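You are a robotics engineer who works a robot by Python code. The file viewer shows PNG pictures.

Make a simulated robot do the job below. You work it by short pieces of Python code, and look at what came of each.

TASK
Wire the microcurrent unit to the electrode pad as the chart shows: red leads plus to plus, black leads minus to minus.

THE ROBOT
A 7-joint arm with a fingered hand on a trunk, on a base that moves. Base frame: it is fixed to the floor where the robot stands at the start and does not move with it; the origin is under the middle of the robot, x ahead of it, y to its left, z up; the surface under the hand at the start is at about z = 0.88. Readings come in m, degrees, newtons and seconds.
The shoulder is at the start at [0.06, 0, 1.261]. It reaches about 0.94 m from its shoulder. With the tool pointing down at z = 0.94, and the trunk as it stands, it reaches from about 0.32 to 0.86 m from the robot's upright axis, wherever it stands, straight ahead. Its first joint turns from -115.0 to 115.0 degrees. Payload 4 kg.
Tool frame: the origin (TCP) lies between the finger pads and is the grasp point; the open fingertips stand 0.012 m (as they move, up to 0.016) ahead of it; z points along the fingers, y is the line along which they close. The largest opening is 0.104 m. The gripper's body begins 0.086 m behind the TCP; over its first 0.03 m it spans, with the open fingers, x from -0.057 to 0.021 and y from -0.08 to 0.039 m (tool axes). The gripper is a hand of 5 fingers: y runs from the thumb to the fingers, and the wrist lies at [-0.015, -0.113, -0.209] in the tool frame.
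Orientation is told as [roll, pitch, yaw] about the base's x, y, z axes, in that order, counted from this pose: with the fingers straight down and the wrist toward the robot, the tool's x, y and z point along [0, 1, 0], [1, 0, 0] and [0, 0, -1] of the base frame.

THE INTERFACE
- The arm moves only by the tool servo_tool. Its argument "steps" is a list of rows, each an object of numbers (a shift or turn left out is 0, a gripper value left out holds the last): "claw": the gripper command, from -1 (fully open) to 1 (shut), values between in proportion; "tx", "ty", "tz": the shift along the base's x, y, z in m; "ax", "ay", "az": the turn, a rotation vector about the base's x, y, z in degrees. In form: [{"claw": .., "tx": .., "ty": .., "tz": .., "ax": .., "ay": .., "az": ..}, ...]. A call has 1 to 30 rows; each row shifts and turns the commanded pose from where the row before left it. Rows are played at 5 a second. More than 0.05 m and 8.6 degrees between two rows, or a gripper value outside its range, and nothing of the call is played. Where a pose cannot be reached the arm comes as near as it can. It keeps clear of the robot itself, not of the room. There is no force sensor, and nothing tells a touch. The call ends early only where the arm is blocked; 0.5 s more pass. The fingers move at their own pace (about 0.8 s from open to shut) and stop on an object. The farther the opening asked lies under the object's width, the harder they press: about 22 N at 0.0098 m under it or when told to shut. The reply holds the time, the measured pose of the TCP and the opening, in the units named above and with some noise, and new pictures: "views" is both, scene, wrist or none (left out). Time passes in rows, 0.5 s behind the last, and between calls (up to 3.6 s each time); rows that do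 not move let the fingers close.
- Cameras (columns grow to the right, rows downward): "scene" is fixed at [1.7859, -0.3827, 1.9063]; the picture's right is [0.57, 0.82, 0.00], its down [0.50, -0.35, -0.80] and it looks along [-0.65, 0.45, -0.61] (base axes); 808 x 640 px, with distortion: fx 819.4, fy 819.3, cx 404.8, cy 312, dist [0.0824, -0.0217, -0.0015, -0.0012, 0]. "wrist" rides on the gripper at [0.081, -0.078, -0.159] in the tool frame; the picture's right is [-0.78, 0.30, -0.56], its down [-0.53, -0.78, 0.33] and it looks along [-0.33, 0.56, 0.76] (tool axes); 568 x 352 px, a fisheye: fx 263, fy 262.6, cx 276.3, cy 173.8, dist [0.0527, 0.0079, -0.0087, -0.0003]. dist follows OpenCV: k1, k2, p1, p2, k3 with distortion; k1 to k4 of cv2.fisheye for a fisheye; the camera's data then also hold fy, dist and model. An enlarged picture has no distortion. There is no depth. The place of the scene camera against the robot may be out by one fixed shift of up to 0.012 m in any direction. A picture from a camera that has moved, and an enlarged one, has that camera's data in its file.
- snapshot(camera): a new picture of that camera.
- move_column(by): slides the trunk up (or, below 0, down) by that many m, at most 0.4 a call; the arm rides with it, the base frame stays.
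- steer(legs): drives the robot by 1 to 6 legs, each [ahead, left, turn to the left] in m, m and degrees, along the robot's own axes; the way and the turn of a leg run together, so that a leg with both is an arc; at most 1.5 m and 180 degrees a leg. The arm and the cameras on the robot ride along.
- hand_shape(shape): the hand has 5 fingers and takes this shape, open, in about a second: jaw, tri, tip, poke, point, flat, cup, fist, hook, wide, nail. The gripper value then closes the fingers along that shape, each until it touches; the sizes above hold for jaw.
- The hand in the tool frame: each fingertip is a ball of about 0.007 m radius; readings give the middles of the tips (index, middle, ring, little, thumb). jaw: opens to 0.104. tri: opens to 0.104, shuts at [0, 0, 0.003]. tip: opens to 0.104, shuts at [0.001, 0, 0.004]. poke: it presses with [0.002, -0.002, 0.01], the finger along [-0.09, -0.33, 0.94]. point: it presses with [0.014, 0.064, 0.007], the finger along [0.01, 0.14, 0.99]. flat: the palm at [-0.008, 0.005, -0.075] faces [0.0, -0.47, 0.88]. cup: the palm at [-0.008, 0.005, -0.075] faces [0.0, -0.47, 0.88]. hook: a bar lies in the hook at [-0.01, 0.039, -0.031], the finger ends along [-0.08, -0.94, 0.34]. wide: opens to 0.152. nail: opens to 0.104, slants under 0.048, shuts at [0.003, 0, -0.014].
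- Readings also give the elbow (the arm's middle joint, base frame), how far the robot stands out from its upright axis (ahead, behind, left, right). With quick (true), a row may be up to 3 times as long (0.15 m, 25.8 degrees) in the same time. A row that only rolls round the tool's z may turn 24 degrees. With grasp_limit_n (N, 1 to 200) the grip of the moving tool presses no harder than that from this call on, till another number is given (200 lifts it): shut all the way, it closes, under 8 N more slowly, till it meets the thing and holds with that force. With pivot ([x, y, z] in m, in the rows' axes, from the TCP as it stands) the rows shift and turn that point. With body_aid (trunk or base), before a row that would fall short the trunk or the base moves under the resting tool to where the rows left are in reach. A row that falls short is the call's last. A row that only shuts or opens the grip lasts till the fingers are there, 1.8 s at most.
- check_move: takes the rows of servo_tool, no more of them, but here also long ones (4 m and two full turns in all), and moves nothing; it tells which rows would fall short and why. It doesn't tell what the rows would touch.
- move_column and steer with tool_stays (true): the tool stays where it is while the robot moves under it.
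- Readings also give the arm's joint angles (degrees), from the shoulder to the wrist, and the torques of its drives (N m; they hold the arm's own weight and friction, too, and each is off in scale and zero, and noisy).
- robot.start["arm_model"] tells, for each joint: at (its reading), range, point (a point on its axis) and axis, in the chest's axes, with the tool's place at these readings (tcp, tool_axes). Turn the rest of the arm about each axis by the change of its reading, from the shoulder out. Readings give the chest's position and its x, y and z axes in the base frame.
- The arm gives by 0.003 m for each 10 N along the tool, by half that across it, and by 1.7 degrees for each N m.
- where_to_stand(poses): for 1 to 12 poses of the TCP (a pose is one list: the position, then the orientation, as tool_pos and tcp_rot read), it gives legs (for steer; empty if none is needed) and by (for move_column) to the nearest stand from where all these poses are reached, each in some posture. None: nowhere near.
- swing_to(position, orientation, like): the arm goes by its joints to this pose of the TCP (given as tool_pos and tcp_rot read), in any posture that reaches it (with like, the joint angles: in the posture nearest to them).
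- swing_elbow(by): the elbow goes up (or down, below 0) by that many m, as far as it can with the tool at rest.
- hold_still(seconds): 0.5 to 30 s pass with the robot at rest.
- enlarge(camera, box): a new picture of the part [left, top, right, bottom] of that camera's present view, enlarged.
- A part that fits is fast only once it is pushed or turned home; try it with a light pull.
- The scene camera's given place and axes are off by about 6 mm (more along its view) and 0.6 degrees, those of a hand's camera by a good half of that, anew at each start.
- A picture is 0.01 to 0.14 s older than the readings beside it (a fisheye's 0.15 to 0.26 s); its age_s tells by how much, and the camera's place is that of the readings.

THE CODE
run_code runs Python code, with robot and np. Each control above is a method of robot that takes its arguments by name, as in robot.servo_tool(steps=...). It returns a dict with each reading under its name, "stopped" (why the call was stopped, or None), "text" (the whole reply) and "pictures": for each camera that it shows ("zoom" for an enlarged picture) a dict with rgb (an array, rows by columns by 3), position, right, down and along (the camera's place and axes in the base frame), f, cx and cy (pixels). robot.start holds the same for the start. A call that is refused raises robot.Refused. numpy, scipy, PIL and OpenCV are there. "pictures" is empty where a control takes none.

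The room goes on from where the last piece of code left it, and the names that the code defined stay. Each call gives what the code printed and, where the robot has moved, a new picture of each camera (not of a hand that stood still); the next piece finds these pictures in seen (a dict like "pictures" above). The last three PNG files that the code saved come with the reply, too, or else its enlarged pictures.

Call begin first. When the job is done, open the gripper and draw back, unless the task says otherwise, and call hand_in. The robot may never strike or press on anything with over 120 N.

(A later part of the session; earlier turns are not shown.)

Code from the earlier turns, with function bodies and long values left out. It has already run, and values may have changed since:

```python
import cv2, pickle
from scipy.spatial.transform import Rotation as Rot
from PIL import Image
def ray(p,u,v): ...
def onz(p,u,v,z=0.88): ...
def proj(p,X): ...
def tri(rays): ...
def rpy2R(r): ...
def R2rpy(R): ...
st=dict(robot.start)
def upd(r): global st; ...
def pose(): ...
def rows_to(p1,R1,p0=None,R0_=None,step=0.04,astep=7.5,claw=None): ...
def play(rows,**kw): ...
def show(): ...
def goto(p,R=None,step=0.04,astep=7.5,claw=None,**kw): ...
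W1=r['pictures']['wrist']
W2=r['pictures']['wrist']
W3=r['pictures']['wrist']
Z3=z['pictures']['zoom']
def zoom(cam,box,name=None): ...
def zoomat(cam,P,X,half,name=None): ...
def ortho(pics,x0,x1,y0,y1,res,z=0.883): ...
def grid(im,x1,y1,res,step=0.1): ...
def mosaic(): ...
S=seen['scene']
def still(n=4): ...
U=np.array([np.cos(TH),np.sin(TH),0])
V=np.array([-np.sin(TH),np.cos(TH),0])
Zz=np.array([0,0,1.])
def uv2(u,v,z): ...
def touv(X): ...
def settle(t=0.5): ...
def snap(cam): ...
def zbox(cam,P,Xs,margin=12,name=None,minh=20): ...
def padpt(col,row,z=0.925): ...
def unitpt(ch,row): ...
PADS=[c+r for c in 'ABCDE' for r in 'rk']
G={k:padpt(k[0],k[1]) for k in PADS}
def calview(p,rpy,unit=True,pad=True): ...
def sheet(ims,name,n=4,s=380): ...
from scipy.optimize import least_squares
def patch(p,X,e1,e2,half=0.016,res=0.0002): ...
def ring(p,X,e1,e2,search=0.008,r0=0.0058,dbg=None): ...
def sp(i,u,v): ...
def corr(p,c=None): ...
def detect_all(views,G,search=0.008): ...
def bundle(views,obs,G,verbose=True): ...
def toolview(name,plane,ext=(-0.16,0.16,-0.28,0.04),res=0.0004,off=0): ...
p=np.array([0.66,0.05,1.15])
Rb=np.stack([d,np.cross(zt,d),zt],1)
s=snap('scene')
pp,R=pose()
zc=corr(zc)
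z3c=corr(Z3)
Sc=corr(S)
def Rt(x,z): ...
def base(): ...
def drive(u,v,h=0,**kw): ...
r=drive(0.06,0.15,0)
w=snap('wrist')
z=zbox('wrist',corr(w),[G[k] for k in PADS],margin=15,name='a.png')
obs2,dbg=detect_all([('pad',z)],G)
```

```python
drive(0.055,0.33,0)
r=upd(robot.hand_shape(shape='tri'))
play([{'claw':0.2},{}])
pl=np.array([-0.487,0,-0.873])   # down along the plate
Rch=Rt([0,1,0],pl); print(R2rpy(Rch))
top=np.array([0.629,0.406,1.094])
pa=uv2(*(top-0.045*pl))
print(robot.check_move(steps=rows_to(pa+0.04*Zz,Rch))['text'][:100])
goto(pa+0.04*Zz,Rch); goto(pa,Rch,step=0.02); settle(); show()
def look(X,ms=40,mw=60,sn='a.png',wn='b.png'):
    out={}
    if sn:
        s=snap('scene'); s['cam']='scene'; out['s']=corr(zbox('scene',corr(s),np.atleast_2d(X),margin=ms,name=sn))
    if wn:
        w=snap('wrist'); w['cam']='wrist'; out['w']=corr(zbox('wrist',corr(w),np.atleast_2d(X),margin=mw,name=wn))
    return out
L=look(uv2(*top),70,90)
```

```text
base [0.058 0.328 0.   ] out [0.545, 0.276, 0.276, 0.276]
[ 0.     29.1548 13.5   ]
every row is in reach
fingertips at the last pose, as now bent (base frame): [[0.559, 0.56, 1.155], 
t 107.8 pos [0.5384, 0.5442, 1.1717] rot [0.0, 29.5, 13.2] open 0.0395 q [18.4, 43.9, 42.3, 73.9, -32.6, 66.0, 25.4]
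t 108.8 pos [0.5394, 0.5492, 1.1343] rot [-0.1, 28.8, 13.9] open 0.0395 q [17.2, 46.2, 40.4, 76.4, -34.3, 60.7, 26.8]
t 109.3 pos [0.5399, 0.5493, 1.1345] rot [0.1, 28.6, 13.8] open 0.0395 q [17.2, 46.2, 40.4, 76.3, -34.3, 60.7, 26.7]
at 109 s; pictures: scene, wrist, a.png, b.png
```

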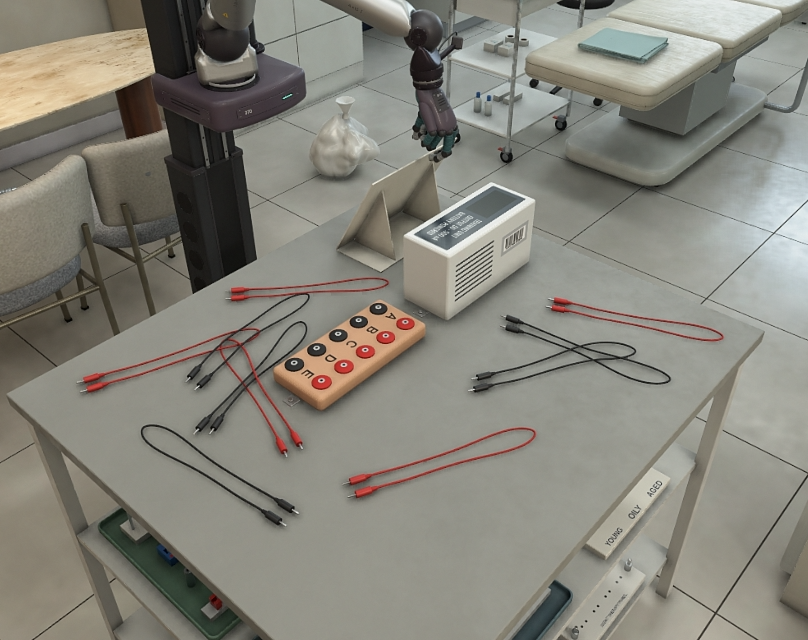

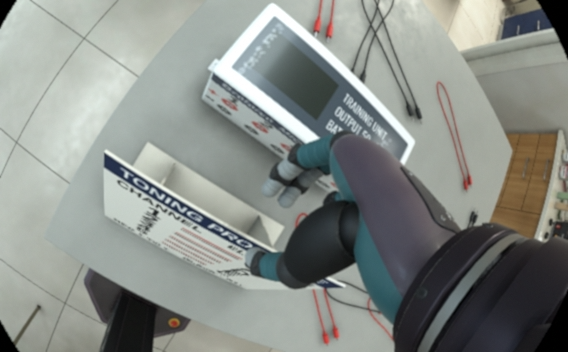

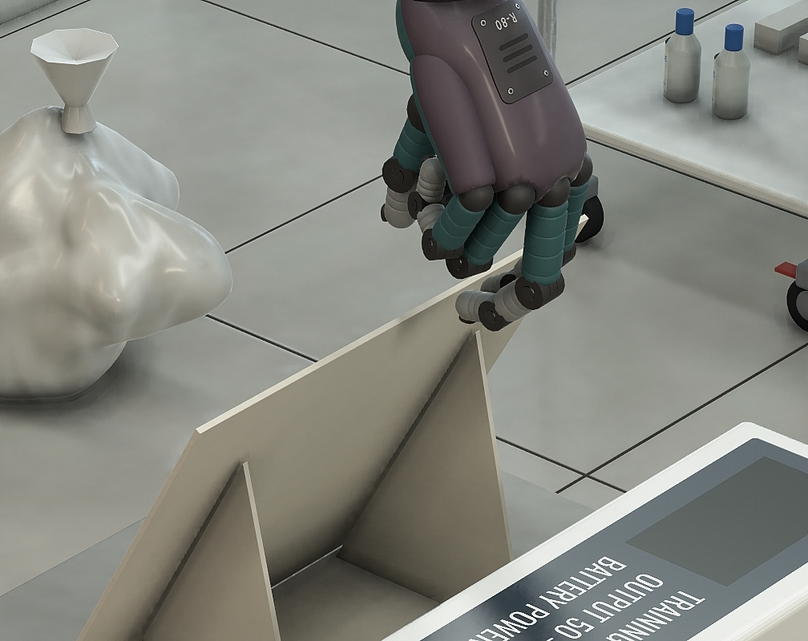

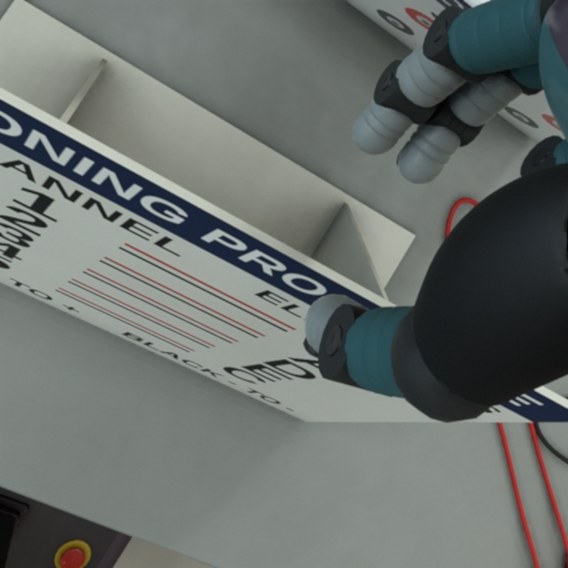

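```python
def goto(p,R=None,step=0.04,astep=7.5,claw=None,quiet=False,**kw):
    r=play(rows_to(p,R,step=step,astep=astep,claw=claw)+[{},{},{}],**kw)
    if not quiet: show()
    return r
def rel(d,n=1,rv=(0,0,0),tail=2,claw=None,**kw):
    row=dict(tx=d[0]/n,ty=d[1]/n,tz=d[2]/n,ax=rv[0]/n,ay=rv[1]/n,az=rv[2]/n); row={k:float(v) for k,v in row.items()}
    if claw is not None: row['claw']=claw
    return play([dict(row) for _ in range(n)]+[{}]*tail,**kw)
def show(): print('t',st['time'],'uvz',touv(st['tool_pos']),'rot',st['tcp_rot'],'open',st['opening'],'q',st['joint angles'])
goto(pa,Rch)
goto(uv2(*(top+0.016*pl)),Rch,step=0.012)
play([{'claw':0.8},{},{},{}]); show()
play([{'claw':1.0},{},{}],grasp_limit_n=12); show(); print(st['fingertips'],st['joint torques'])
L0=look(uv2(0.58,0.36,0.98),60,90,sn='a.png',wn=None)
rel(0.004*Zz,4); show(); print(st['fingertips'],st['joint torques'])
L1=look(uv2(0.58,0.36,0.98),60,90,sn='b.png',wn=None)
```

```text
t 110.2 uvz [0.652  0.4043 1.1328] rot [-0.1, 29.5, 13.8] open 0.0395 q [17.5, 46.4, 40.4, 76.4, -34.0, 61.2, 26.3]
t 112.1 uvz [0.6187 0.4087 1.0801] rot [0.3, 29.2, 13.4] open 0.0395 q [18.1, 46.4, 38.5, 86.5, -36.4, 51.5, 31.3]
t 114.0 uvz [0.6188 0.4087 1.0803] rot [0.3, 29.2, 13.5] open 0.0094 q [18.1, 46.4, 38.5, 86.5, -36.4, 51.5, 31.3]
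t 115.6 uvz [0.6186 0.4088 1.08  ] rot [0.3, 29.2, 13.4] open 0.0027 q [18.1, 46.4, 38.5, 86.5, -36.4, 51.4, 31.4]
[[0.0082, 0.0081, 0.0043], [-0.0093, 0.0086, 0.002], [-0.0259, -0.0069, -0.0638], [-0.036, -0.0066, -0.0673], [0.0, -0.0055, 0.0024]] [-0.3, -19.5, 3.21, -4.38, -0.14, -0.24, -0.02]
t 116.9 uvz [0.619  0.4086 1.0841] rot [0.3, 29.2, 13.4] open 0.0031 q [18.3, 46.1, 38.7, 86.4, -36.2, 51.8, 31.1]
[[0.0082, 0.0081, 0.0043], [-0.0093, 0.0086, 0.002], [-0.0251, -0.0035, -0.0654], [-0.0367, -0.0059, -0.0702], [0.0, -0.0055, 0.0024]] [-0.39, -19.64, 3.32, -4.8, -0.09, -0.26, -0.01]
at 117 s; pictures: scene, wrist, a.png, b.png
```

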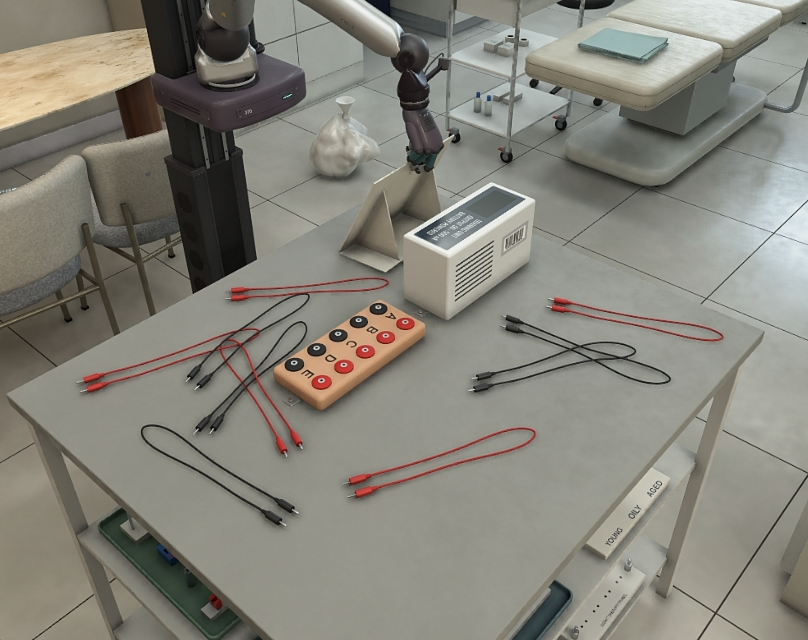

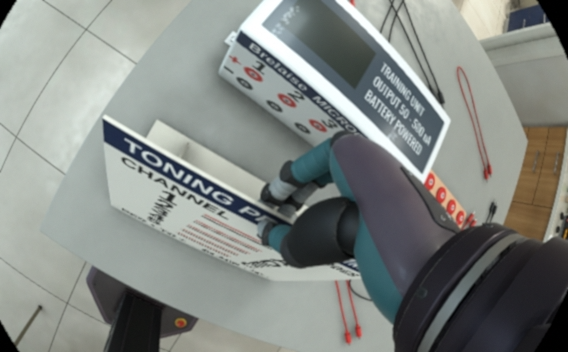

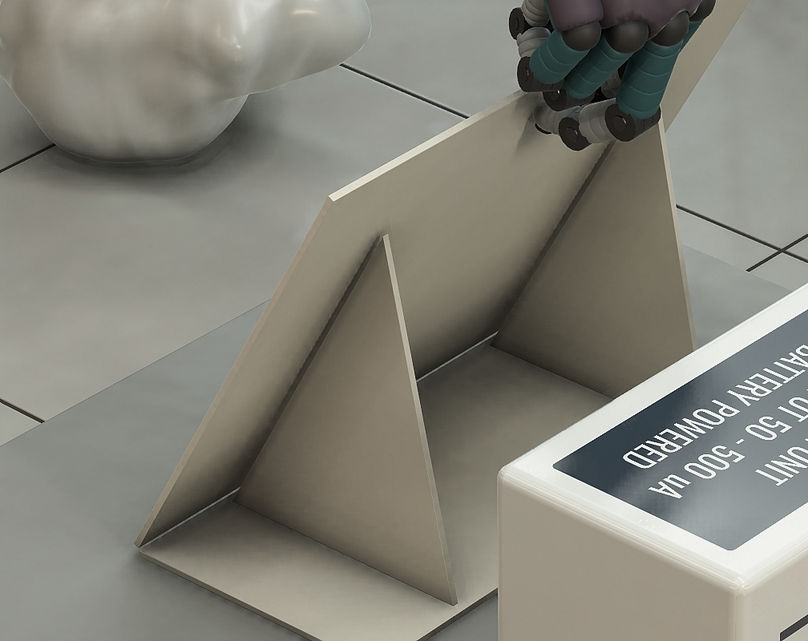

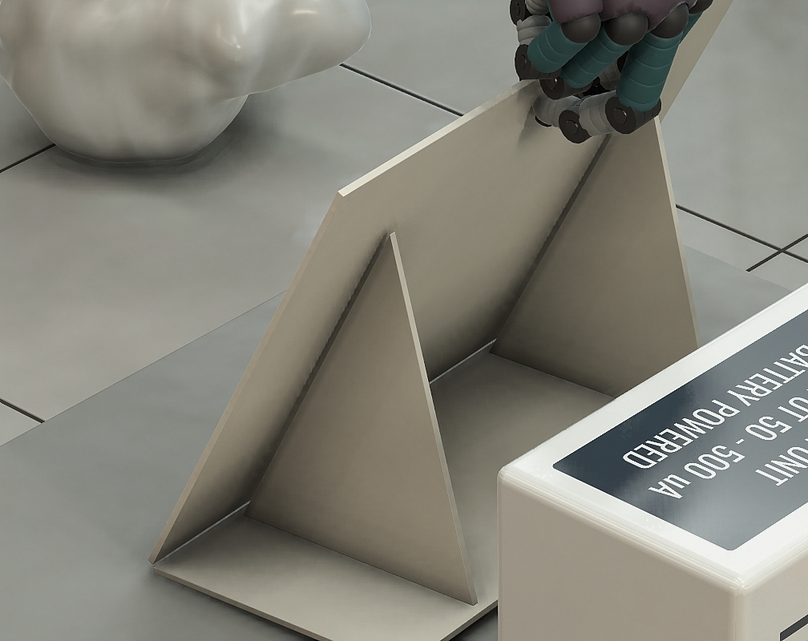

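```python
def arc(c_uz,deg,n,turn=True):
    p,R=pose(); q=touv(p); r=np.array([q[0]-c_uz[0],q[2]-c_uz[1]]); rows=[]
    for i in range(n):
        a=np.radians(deg/n); r2=np.array([r[0]*np.cos(a)-r[1]*np.sin(a),r[0]*np.sin(a)+r[1]*np.cos(a)]); d=r2-r; r=r2
        t=uv2(d[0],0,d[1]); rv=-V*deg/n*turn
        rows.append(dict(tx=t[0],ty=t[1],tz=t[2],ax=rv[0],ay=rv[1],az=rv[2]))
    return [{k:float(v) for k,v in r_.items()} for r_ in rows]
play(arc((0.519,0.881),12,12)+[{},{}],grasp_limit_n=20); show()
rel(0.016*Zz,8); settle(2); show(); print(st['fingertips'],st['joint torques'])
L1=look(uv2(0.55,0.36,0.98),75,90,sn='a.png',wn=None)
```

```text
t 119.8 uvz [0.5734 0.4067 1.0996] rot [0.1, 17.3, 13.4] open 0.0018 q [20.0, 31.6, 36.4, 106.2, -40.6, 33.6, 40.7]
t 123.9 uvz [0.5763 0.4069 1.1171] rot [0.1, 17.3, 13.4] open 0.002 q [22.0, 30.4, 39.2, 105.4, -39.3, 36.1, 39.4]
[[0.0082, 0.0061, 0.004], [-0.0087, 0.0093, 0.0026], [-0.0251, -0.0035, -0.0654], [-0.0367, -0.0059, -0.0702], [-0.0023, -0.0051, 0.0023]] [-0.05, -15.06, 2.46, -4.81, -0.18, -0.68, -0.02]
at 124 s; pictures: scene, wrist, a.png
```

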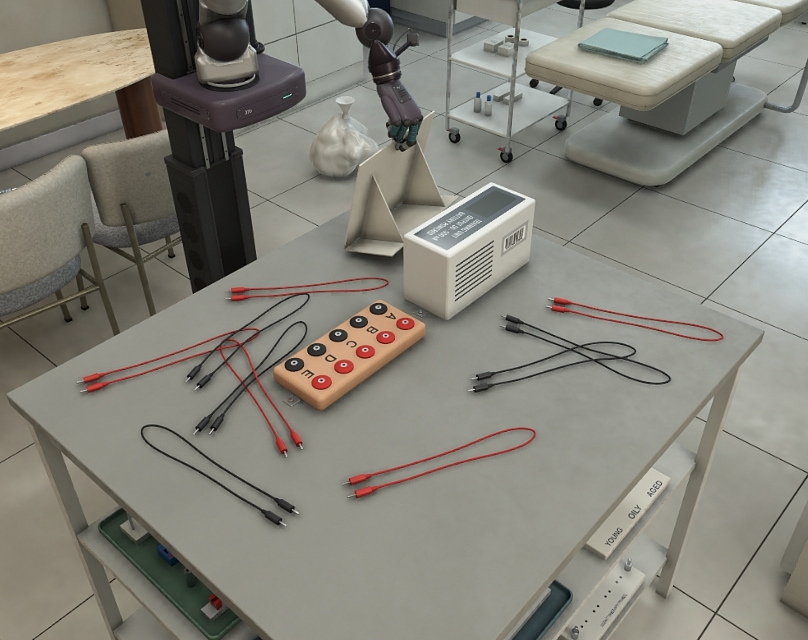

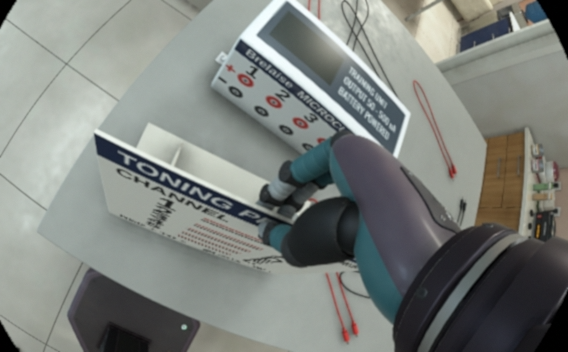

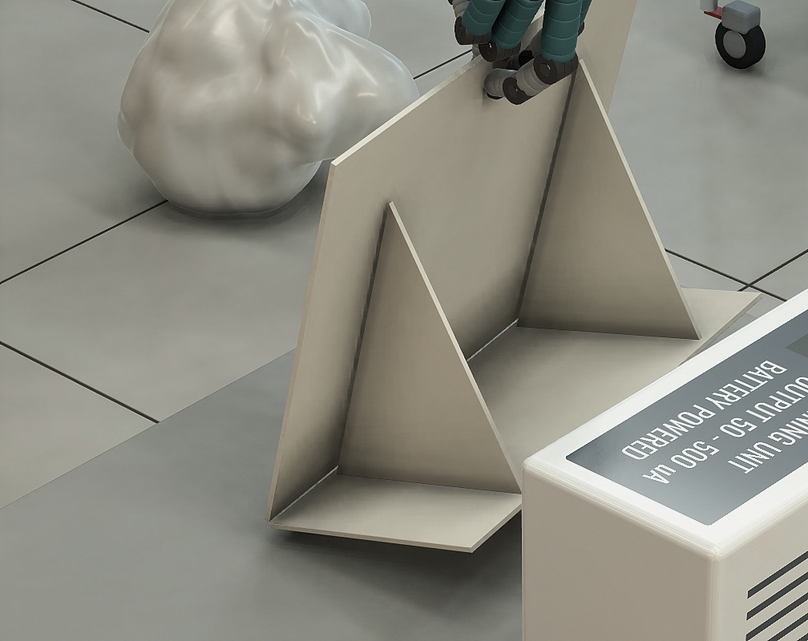

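```python
CH=dict(TR=(0.6306,0.266,1.094),TL=(0.6274,0.546,1.0946),BBR=(0.6468,0.267,0.884),BFR=(0.512,0.2675,0.885),BBL=(0.6436,0.547,0.884),BFL=(0.509,0.5475,0.885))
def fitchart(ob):
    c0=np.array([0.62,0.406,1.08])
    def T(x,k): return Rot.from_rotvec(x[:3]).apply(np.array(CH[k])-c0)+c0+x[3:]
    def res(x): return np.concatenate([(proj(p,uv2(*T(x,k)))[0]-px)*np.linalg.norm(p['position']-uv2(*c0))/p['f']*1000 for p,k,px in ob])
    f=least_squares(res,np.zeros(6),loss='soft_l1')
    print('res mm',f.fun.round(1)); print('ypr',Rot.from_rotvec(f.x[:3]).as_euler('ZYX',degrees=True),'shift',f.x[3:])
    for k in CH: print(k,T(f.x,k))
w=dict(seen['wrist']); w['cam']='wrist'; w=corr(w); s=L1['s']
fitchart([(s,'TR',(333,162)),(s,'BFR',(270,523)),(s,'BBR',(472,551)),(s,'BBL',(761,295)),(w,'TL',(95,131)),(w,'BBL',(150,123)),(w,'BFL',(110,211))])
```

```text
res mm [ 0.6 -0.5 -0.1  0.5 -0.1 -1.6 -2.9  1.   1.7  0.6 -2.3 -4.7 -2.  -4.3]
ypr [  6.6811 -15.3293   2.1806] shift [-0.045  -0.0049  0.0369]
TR [0.5992 0.2626 1.1281]
TL [0.5606 0.5397 1.1381]
BBR [0.6688 0.2798 0.93  ]
BFR [0.5393 0.2651 0.8954]
BBL [0.6303 0.557  0.9395]
BFL [0.5011 0.5423 0.9049]
at 124 s; pictures: none, as the robot has not moved
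```

```python
rel(uv2(-0.097,0.004,0),20,rv=-6.7*Zz-2*U); settle(1.5); show()
L1=look(uv2(0.47,0.38,0.98),75,90,sn='a.png',wn=None)
w=snap('wrist'); w['cam']='wrist'; w=corr(w)
Image.fromarray(w['rgb'][40:330,20:330]).resize((930,870),Image.LANCZOS).save('b.png')
```

```text
t 130.0 uvz [0.4763 0.4126 1.1167] rot [-2.1, 16.9, 5.6] open 0.001 q [18.3, 15.7, 36.9, 123.2, -37.9, 31.6, 53.3]
at 130 s; pictures: scene, wrist, a.png, b.png
```

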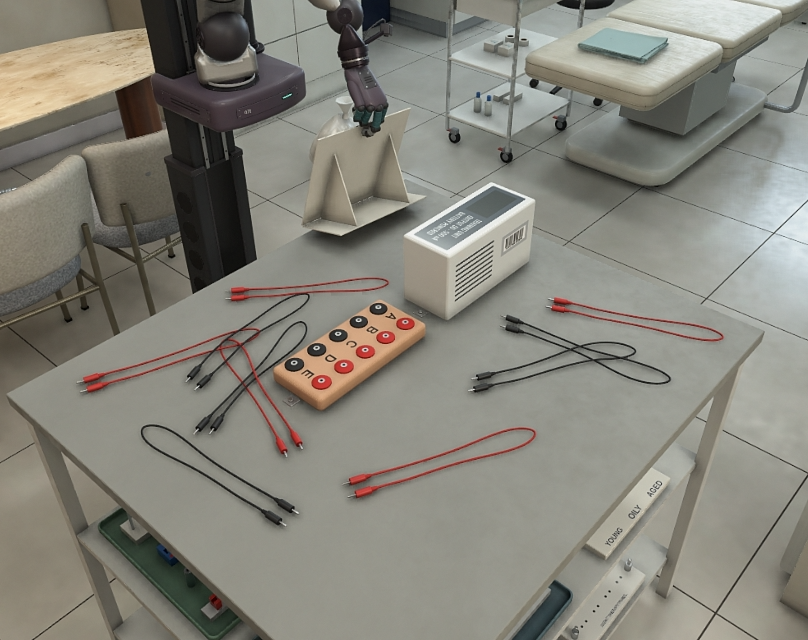

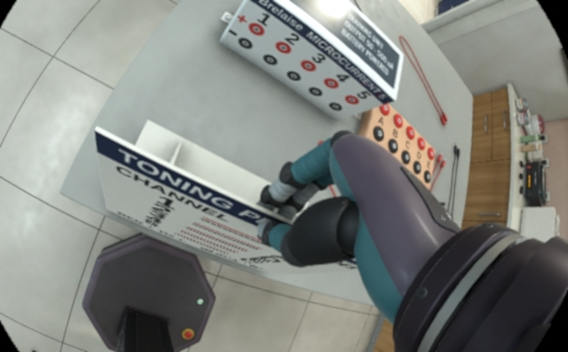

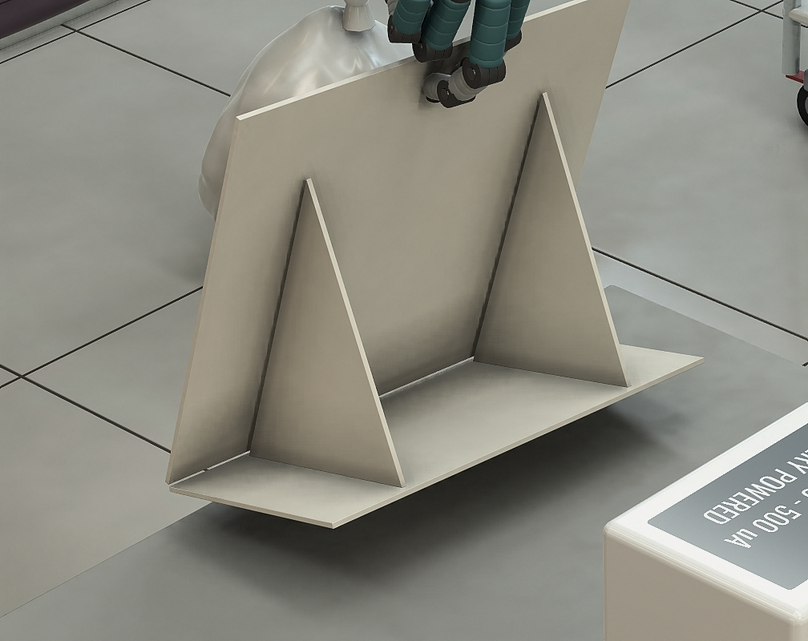

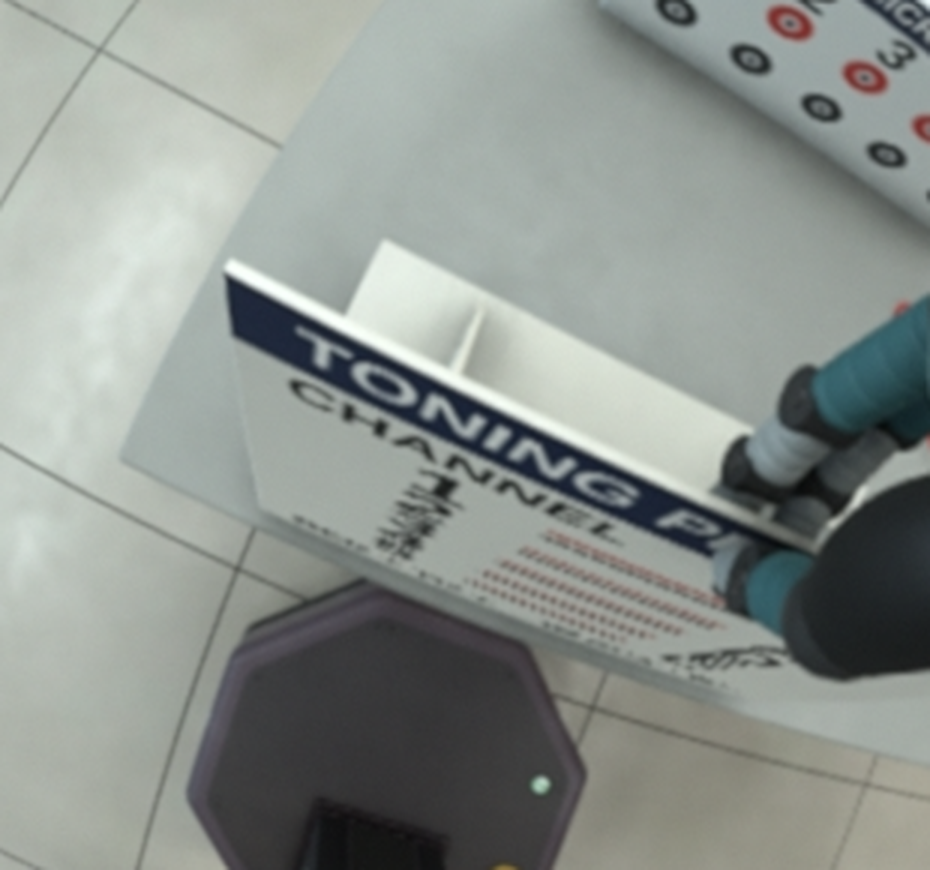

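```python
s=L1['s']; f_=lambda x,y:(20+x/3-0.33,40+y/3-0.33)
fitchart([(s,'TR',(238,117)),(s,'BFR',(168,486)),(s,'BBR',(333,526)),(s,'BBL',(703,359)),(w,'TL',f_(226,264)),(w,'BBL',f_(385,240)),(w,'BFL',f_(260,510))])
print(touv(onz(w,*f_(120,457),0.881)),touv(onz(w,*f_(900,757),0.881)),touv(onz(s,608,286,0.881)),touv(onz(s,5,615,0.881)))
```

```text
res mm [-0.   4.4  2.5 -1.2 -0.4  0.3 -0.5 -1.  -1.1 -0.3  3.2  6.6  1.7 -0.5]
ypr [ -3.0735 -13.7024  -2.9029] shift [-0.1489  0.0057  0.0308]
TR [0.4689 0.2725 1.1338]
TL [0.484  0.5518 1.1198]
BBR [0.5337 0.2594 0.9338]
BFR [0.4028 0.267  0.9028]
BBL [0.549  0.5386 0.9193]
BFL [0.4182 0.5462 0.8884]
[0.4094 0.6239 0.881 ] [0.4038 0.1349 0.881 ] [0.4083 0.6187 0.881 ] [0.4047 0.1425 0.881 ]
at 130 s; pictures: none, as the robot has not moved
```

```python
rel(uv2(0.017,0.0,0),8,rv=2.5*Zz+1.5*U); settle(1.0)
rel(-0.012*Zz,8); show(); print(st['joint torques'])
play(arc((0.427,0.882),-13,14)+[{},{}]); show(); print(st['joint torques'])
L1=look(uv2(0.49,0.38,0.98),75,90,sn='a.png',wn=None)
```

```text
t 135.3 uvz [0.4933 0.4127 1.1036] rot [-0.8, 17.3, 8.7] open 0.0017 q [20.2, 20.2, 37.8, 120.9, -40.6, 29.8, 51.5]
[-0.57, -11.43, 1.21, -4.24, -0.33, -0.56, 0.04]
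t 138.6 uvz [0.5416 0.4119 1.0831] rot [-1.9, 30.2, 8.1] open 0.0012 q [18.9, 36.4, 37.9, 102.2, -35.4, 46.6, 40.6]
[-0.54, -15.68, 2.45, -4.4, -0.13, -0.05, -0.04]
at 139 s; pictures: scene, wrist, a.png
```

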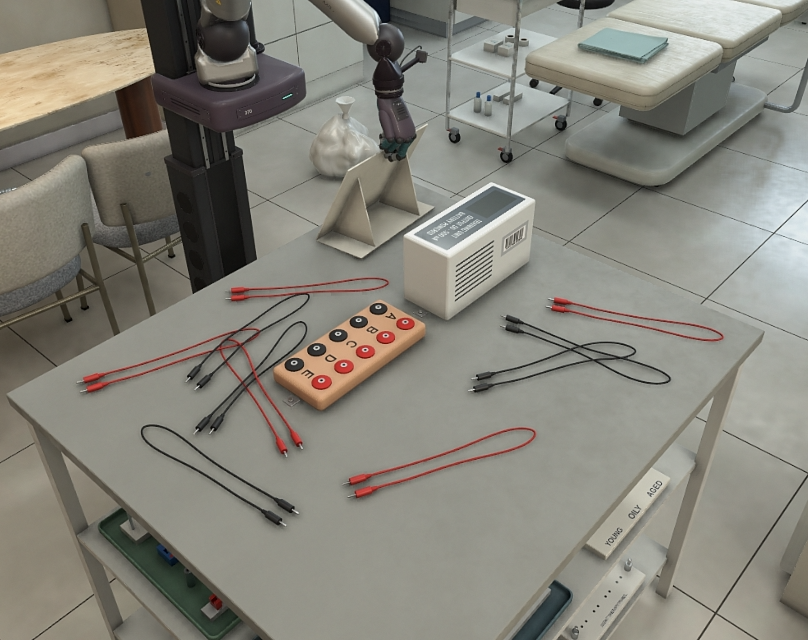

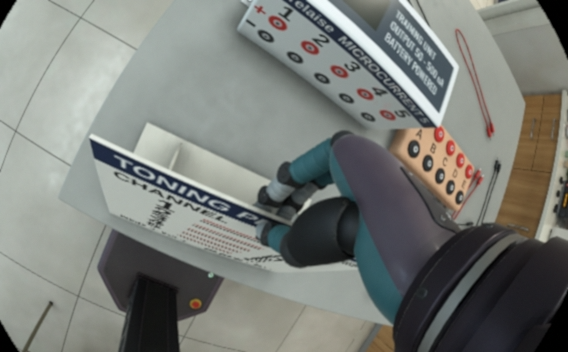

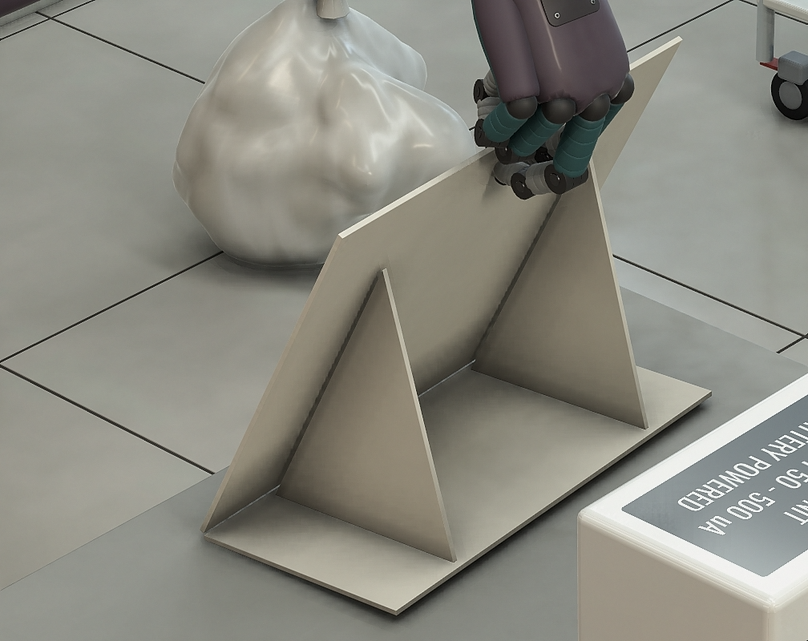

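```python
play(arc((0.432,0.882),13,12)+[{},{}]); rel(0.022*Zz,8); show()
p,R=pose(); R2=Rot.from_rotvec(90*Zz,degrees=True).as_matrix()@R
p2=uv2(0.53,0.535,p[2])
rows=rows_to(p2,R2,step=0.01,astep=3.1); print(robot.check_move(steps=rows)['text'][:200])
if robot.check_move(steps=rows)['text'].startswith('every'):
    play(rows); settle(1.5); show(); print(st['fingertips'])
L1=look(uv2(0.53,0.53,0.99),75,90,sn='a.png',wn=None)
w=snap('wrist'); w['cam']='wrist'; w=corr(w)
Image.fromarray(w['rgb'][40:330,20:330]).resize((930,870),Image.LANCZOS).save('b.png')
```

```text
t 143.8 uvz [0.4943 0.4121 1.1272] rot [-0.7, 17.2, 8.5] open 0.0017 q [21.8, 17.0, 39.2, 119.9, -34.4, 32.2, 45.9]
every row is in reach
fingertips at the last pose, as now bent (base frame): [[0.384, 0.65, 1.12], [0.398, 0.653, 1.122], [0.412, 0.665, 1.19], [0.424, 0.666, 1.195], [0.391, 0.64, 1.125]]
t 152.1 uvz [0.5299 0.537  1.1268] rot [-0.6, 17.4, 98.6] open 0.0022 q [25.5, 50.5, 69.8, 97.9, -39.8, 52.1, -33.2]
[[0.0094, 0.0055, 0.0036], [-0.0074, 0.008, 0.0029], [-0.0251, -0.0035, -0.0654], [-0.0367, -0.0059, -0.0702], [0.0003, -0.0056, 0.0018]]
at 152 s; pictures: scene, wrist, a.png, b.png
```

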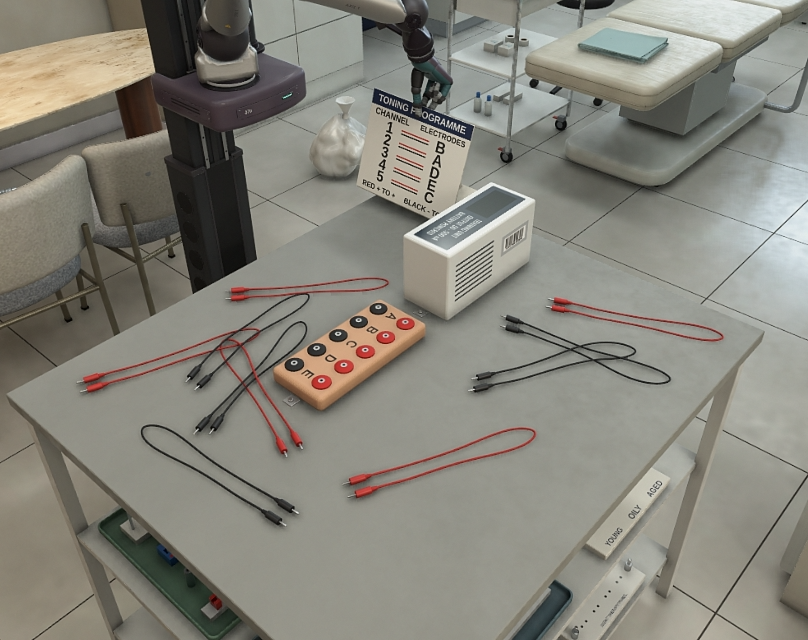

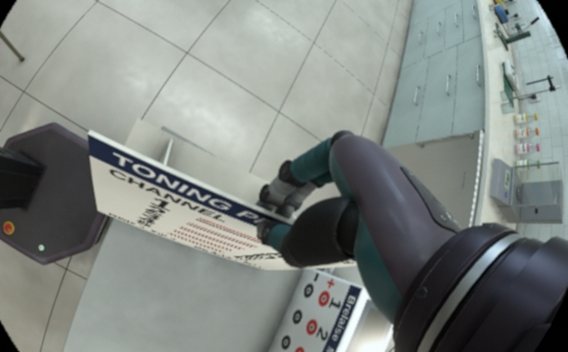

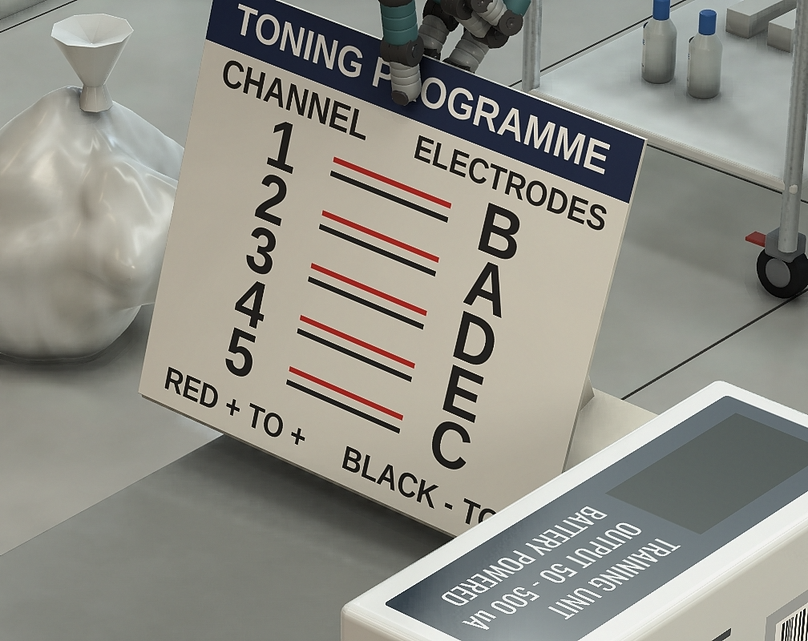

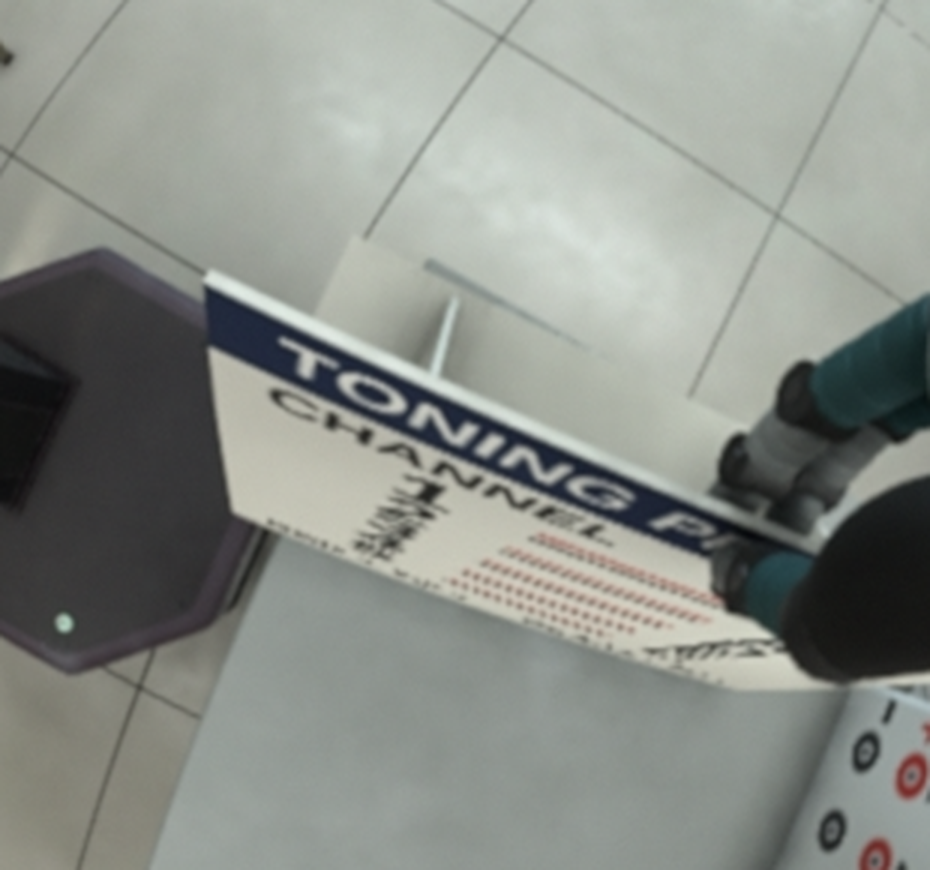

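```python
def fitchart(ob,x0=None):
    c0=np.array([0.62,0.406,1.08])
    def T(x,k): return Rot.from_rotvec(x[:3]).apply(np.array(CH[k])-c0)+c0+x[3:]
    def res(x): return np.concatenate([(proj(p,uv2(*T(x,k)))[0]-px)*np.linalg.norm(p['position']-uv2(*c0))/p['f']*1000 for p,k,px in ob])
    f=least_squares(res,np.zeros(6) if x0 is None else x0,loss='soft_l1')
    print('res mm',f.fun.round(1)); print('ypr',Rot.from_rotvec(f.x[:3]).as_euler('ZYX',degrees=True),'shift',f.x[3:])
    for k in CH: print(k,T(f.x,k))
s=L1['s']
fitchart([(s,'TR',(647,139)),(s,'BFL',(139,396)),(w,'TL',f_(206,274)),(w,'BBL',f_(353,234)),(w,'BFL',f_(232,514)),(w,'BFR',f_(735,689))],np.array([0,0,1.5,-0.09,0.13,0.04]))
```

```text
res mm [ 0.4  1.3 -0.9 -0.8 -0.6 -0.2  0.   2.7  1.2 -1.7  1.7  0.1]
ypr [ 92.312  -13.6077   3.2253] shift [-0.087   0.1291  0.0451]
TR [0.6731 0.5496 1.1336]
TL [0.3941 0.5314 1.1487]
BBR [0.6577 0.6141 0.9336]
BFR [0.6625 0.4829 0.9029]
BBL [0.3786 0.596  0.9482]
BFL [0.3835 0.4651 0.9175]
at 152 s; pictures: none, as the robot has not moved
```

```python
def arc2(c,axis,deg,n):
    p,R=pose(); rows=[]; r=p-c; Q=Rot.from_rotvec(axis*deg/n,degrees=True); rv=axis*deg/n
    for i in range(n):
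        r2=Q.apply(r); t=r2-r; r=r2
        rows.append({k:float(v) for k,v in dict(tx=t[0],ty=t[1],tz=t[2],ax=rv[0],ay=rv[1],az=rv[2]).items()})
    return rows
rel(uv2(0.022,0.008,0),8,rv=-2*Zz-2*V); settle(1.0)
rel(-0.026*Zz,13); show(); print(st['joint torques'])
play(arc2(uv2(0.55,0.484,0.882),U,-14,14)+[{},{}]); show(); print(st['joint torques'])
L1=look(uv2(0.55,0.55,0.98),75,90,sn='a.png',wn=None)
w=snap('wrist'); w['cam']='wrist'; w=corr(w)
Image.fromarray(w['rgb'][40:330,20:330]).resize((930,870),Image.LANCZOS).save('b.png')
```

```text
t 158.3 uvz [0.5517 0.5457 1.1005] rot [-2.7, 17.1, 95.9] open 0.0022 q [21.3, 52.5, 64.7, 96.0, -43.0, 47.5, -30.9]
[-0.17, -16.08, 4.71, -3.7, 0.09, -0.46, -0.02]
t 161.6 uvz [0.5535 0.5965 1.0794] rot [-4.9, 30.8, 95.0] open 0.0021 q [0.5, 54.1, 53.9, 84.9, -48.1, 57.8, -21.3]
[-1.2, -16.59, 3.4, -3.36, -0.08, -0.7, 0.03]
at 162 s; pictures: scene, wrist, a.png, b.png
```

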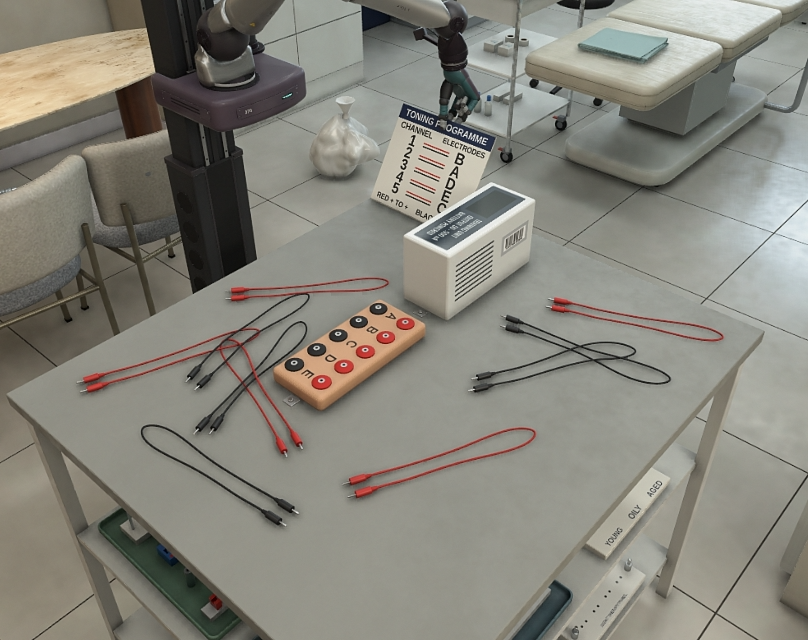

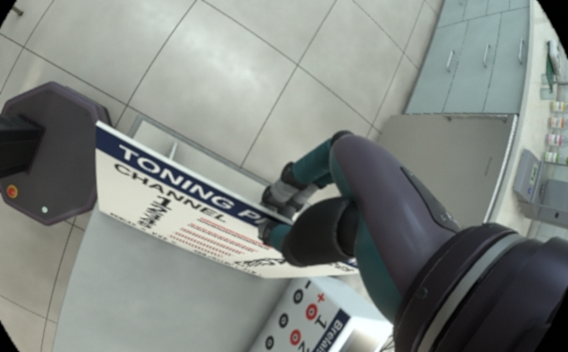

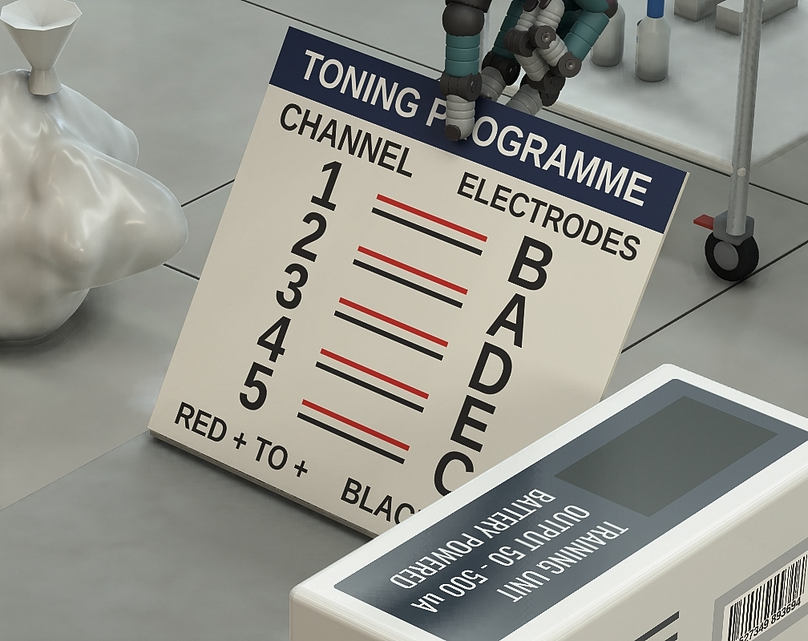

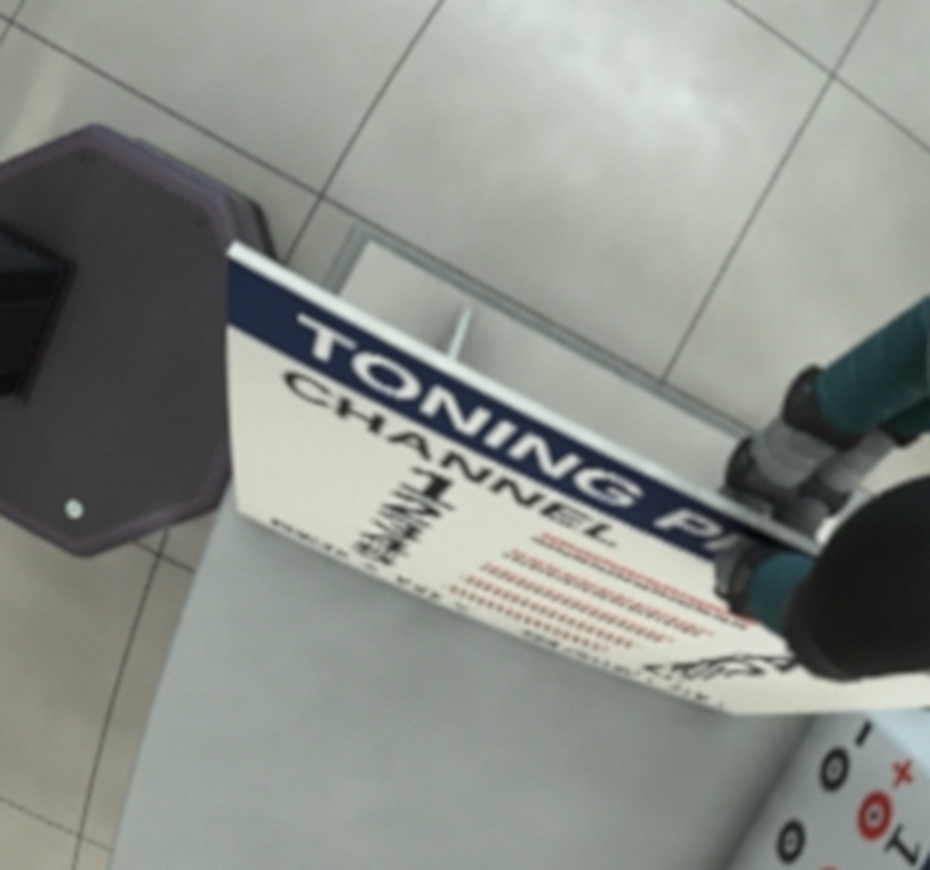

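```python
play([{'claw':0.85},{},{},{'claw':0.6},{},{},{'claw':0.3},{},{}]); show()
p,R=pose(); rel(-0.06*R[:,2],6); rel(0.04*Zz,2)
goto(uv2(0.52,0.35,1.22),rpy2R([0,0,40]))
r=upd(robot.hand_shape(shape='tip')); play([{'claw':0.55},{}])
s=snap('scene'); s['cam']='scene'; sc=corr(s)
zch=corr(zbox('scene',sc,[uv2(0.55,0.55,0.98)],margin=75))
ZT=0.881
def tmap(u0,u1,v0,v1,res,z=0.8875,name='map.png',n=2,step=0.05,draw=True):
    s=snap('scene'); s['cam']='scene'; sc=corr(s); pics=[sc]
    for i in range(n):
        for j in range(n):
            us=np.linspace(u0,u1,n+1)[i:i+2]; vs=np.linspace(v0,v1,n+1)[j:j+2]
            zb=zbox('scene',sc,[uv2(a,b,z) for a in us for b in vs],margin=2)
            if zb: pics.append(corr(zb))
    us=np.arange(u1,u0,-res); vs=np.arange(v1,v0,-res); A,B=np.meshgrid(us,vs,indexing='ij')
    P=A.reshape(-1,1)*U+B.reshape(-1,1)*V+z*Zz
    out=np.zeros((len(us),len(vs),3),np.uint8)
    for p in pics:
        uv=proj(p,P).astype(np.float32).reshape(len(us),len(vs),2); H,W=p['rgb'].shape[:2]
        ok=(uv[...,0]>=1)&(uv[...,0]<W-2)&(uv[...,1]>=1)&(uv[...,1]<H-2)
        out[ok]=cv2.remap(p['rgb'],uv[...,0],uv[...,1],cv2.INTER_LINEAR)[ok]
    im=np.clip(255*(out/255.)**0.8,0,255).astype(np.uint8)
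    if draw:
        for a in np.arange(np.ceil(u0/step)*step,u1,step):
            for b in np.arange(np.ceil(v0/step)*step,v1,step):
                cv2.drawMarker(im,(int(round((v1-b)/res)),int(round((u1-a)/res))),(0,90,255),cv2.MARKER_CROSS,7)
            cv2.putText(im,'%.2f'%a,(1,int((u1-a)/res)+4),0,0.4,(0,0,200),1)
        for b in np.arange(np.ceil(v0/step)*step,v1,step): cv2.putText(im,'%.2f'%b,(int((v1-b)/res)-16,11),0,0.4,(0,0,200),1)
    if name: Image.fromarray(im).save(name)
    return out
tmap(0.39,1.02,-0.47,0.32,0.0007,n=3);
```

```text
t 164.8 uvz [0.5514 0.5965 1.0785] rot [-4.8, 30.9, 95.1] open 0.0364 q [0.5, 54.1, 53.8, 85.1, -48.3, 57.5, -21.3]
t 169.9 uvz [0.5199 0.3503 1.2208] rot [-0.1, 0.1, 40.4] open 0.0364 q [86.7, 24.9, 93.0, 119.5, -18.2, 28.2, -14.7]
at 173 s; pictures: scene, wrist, map.png
```

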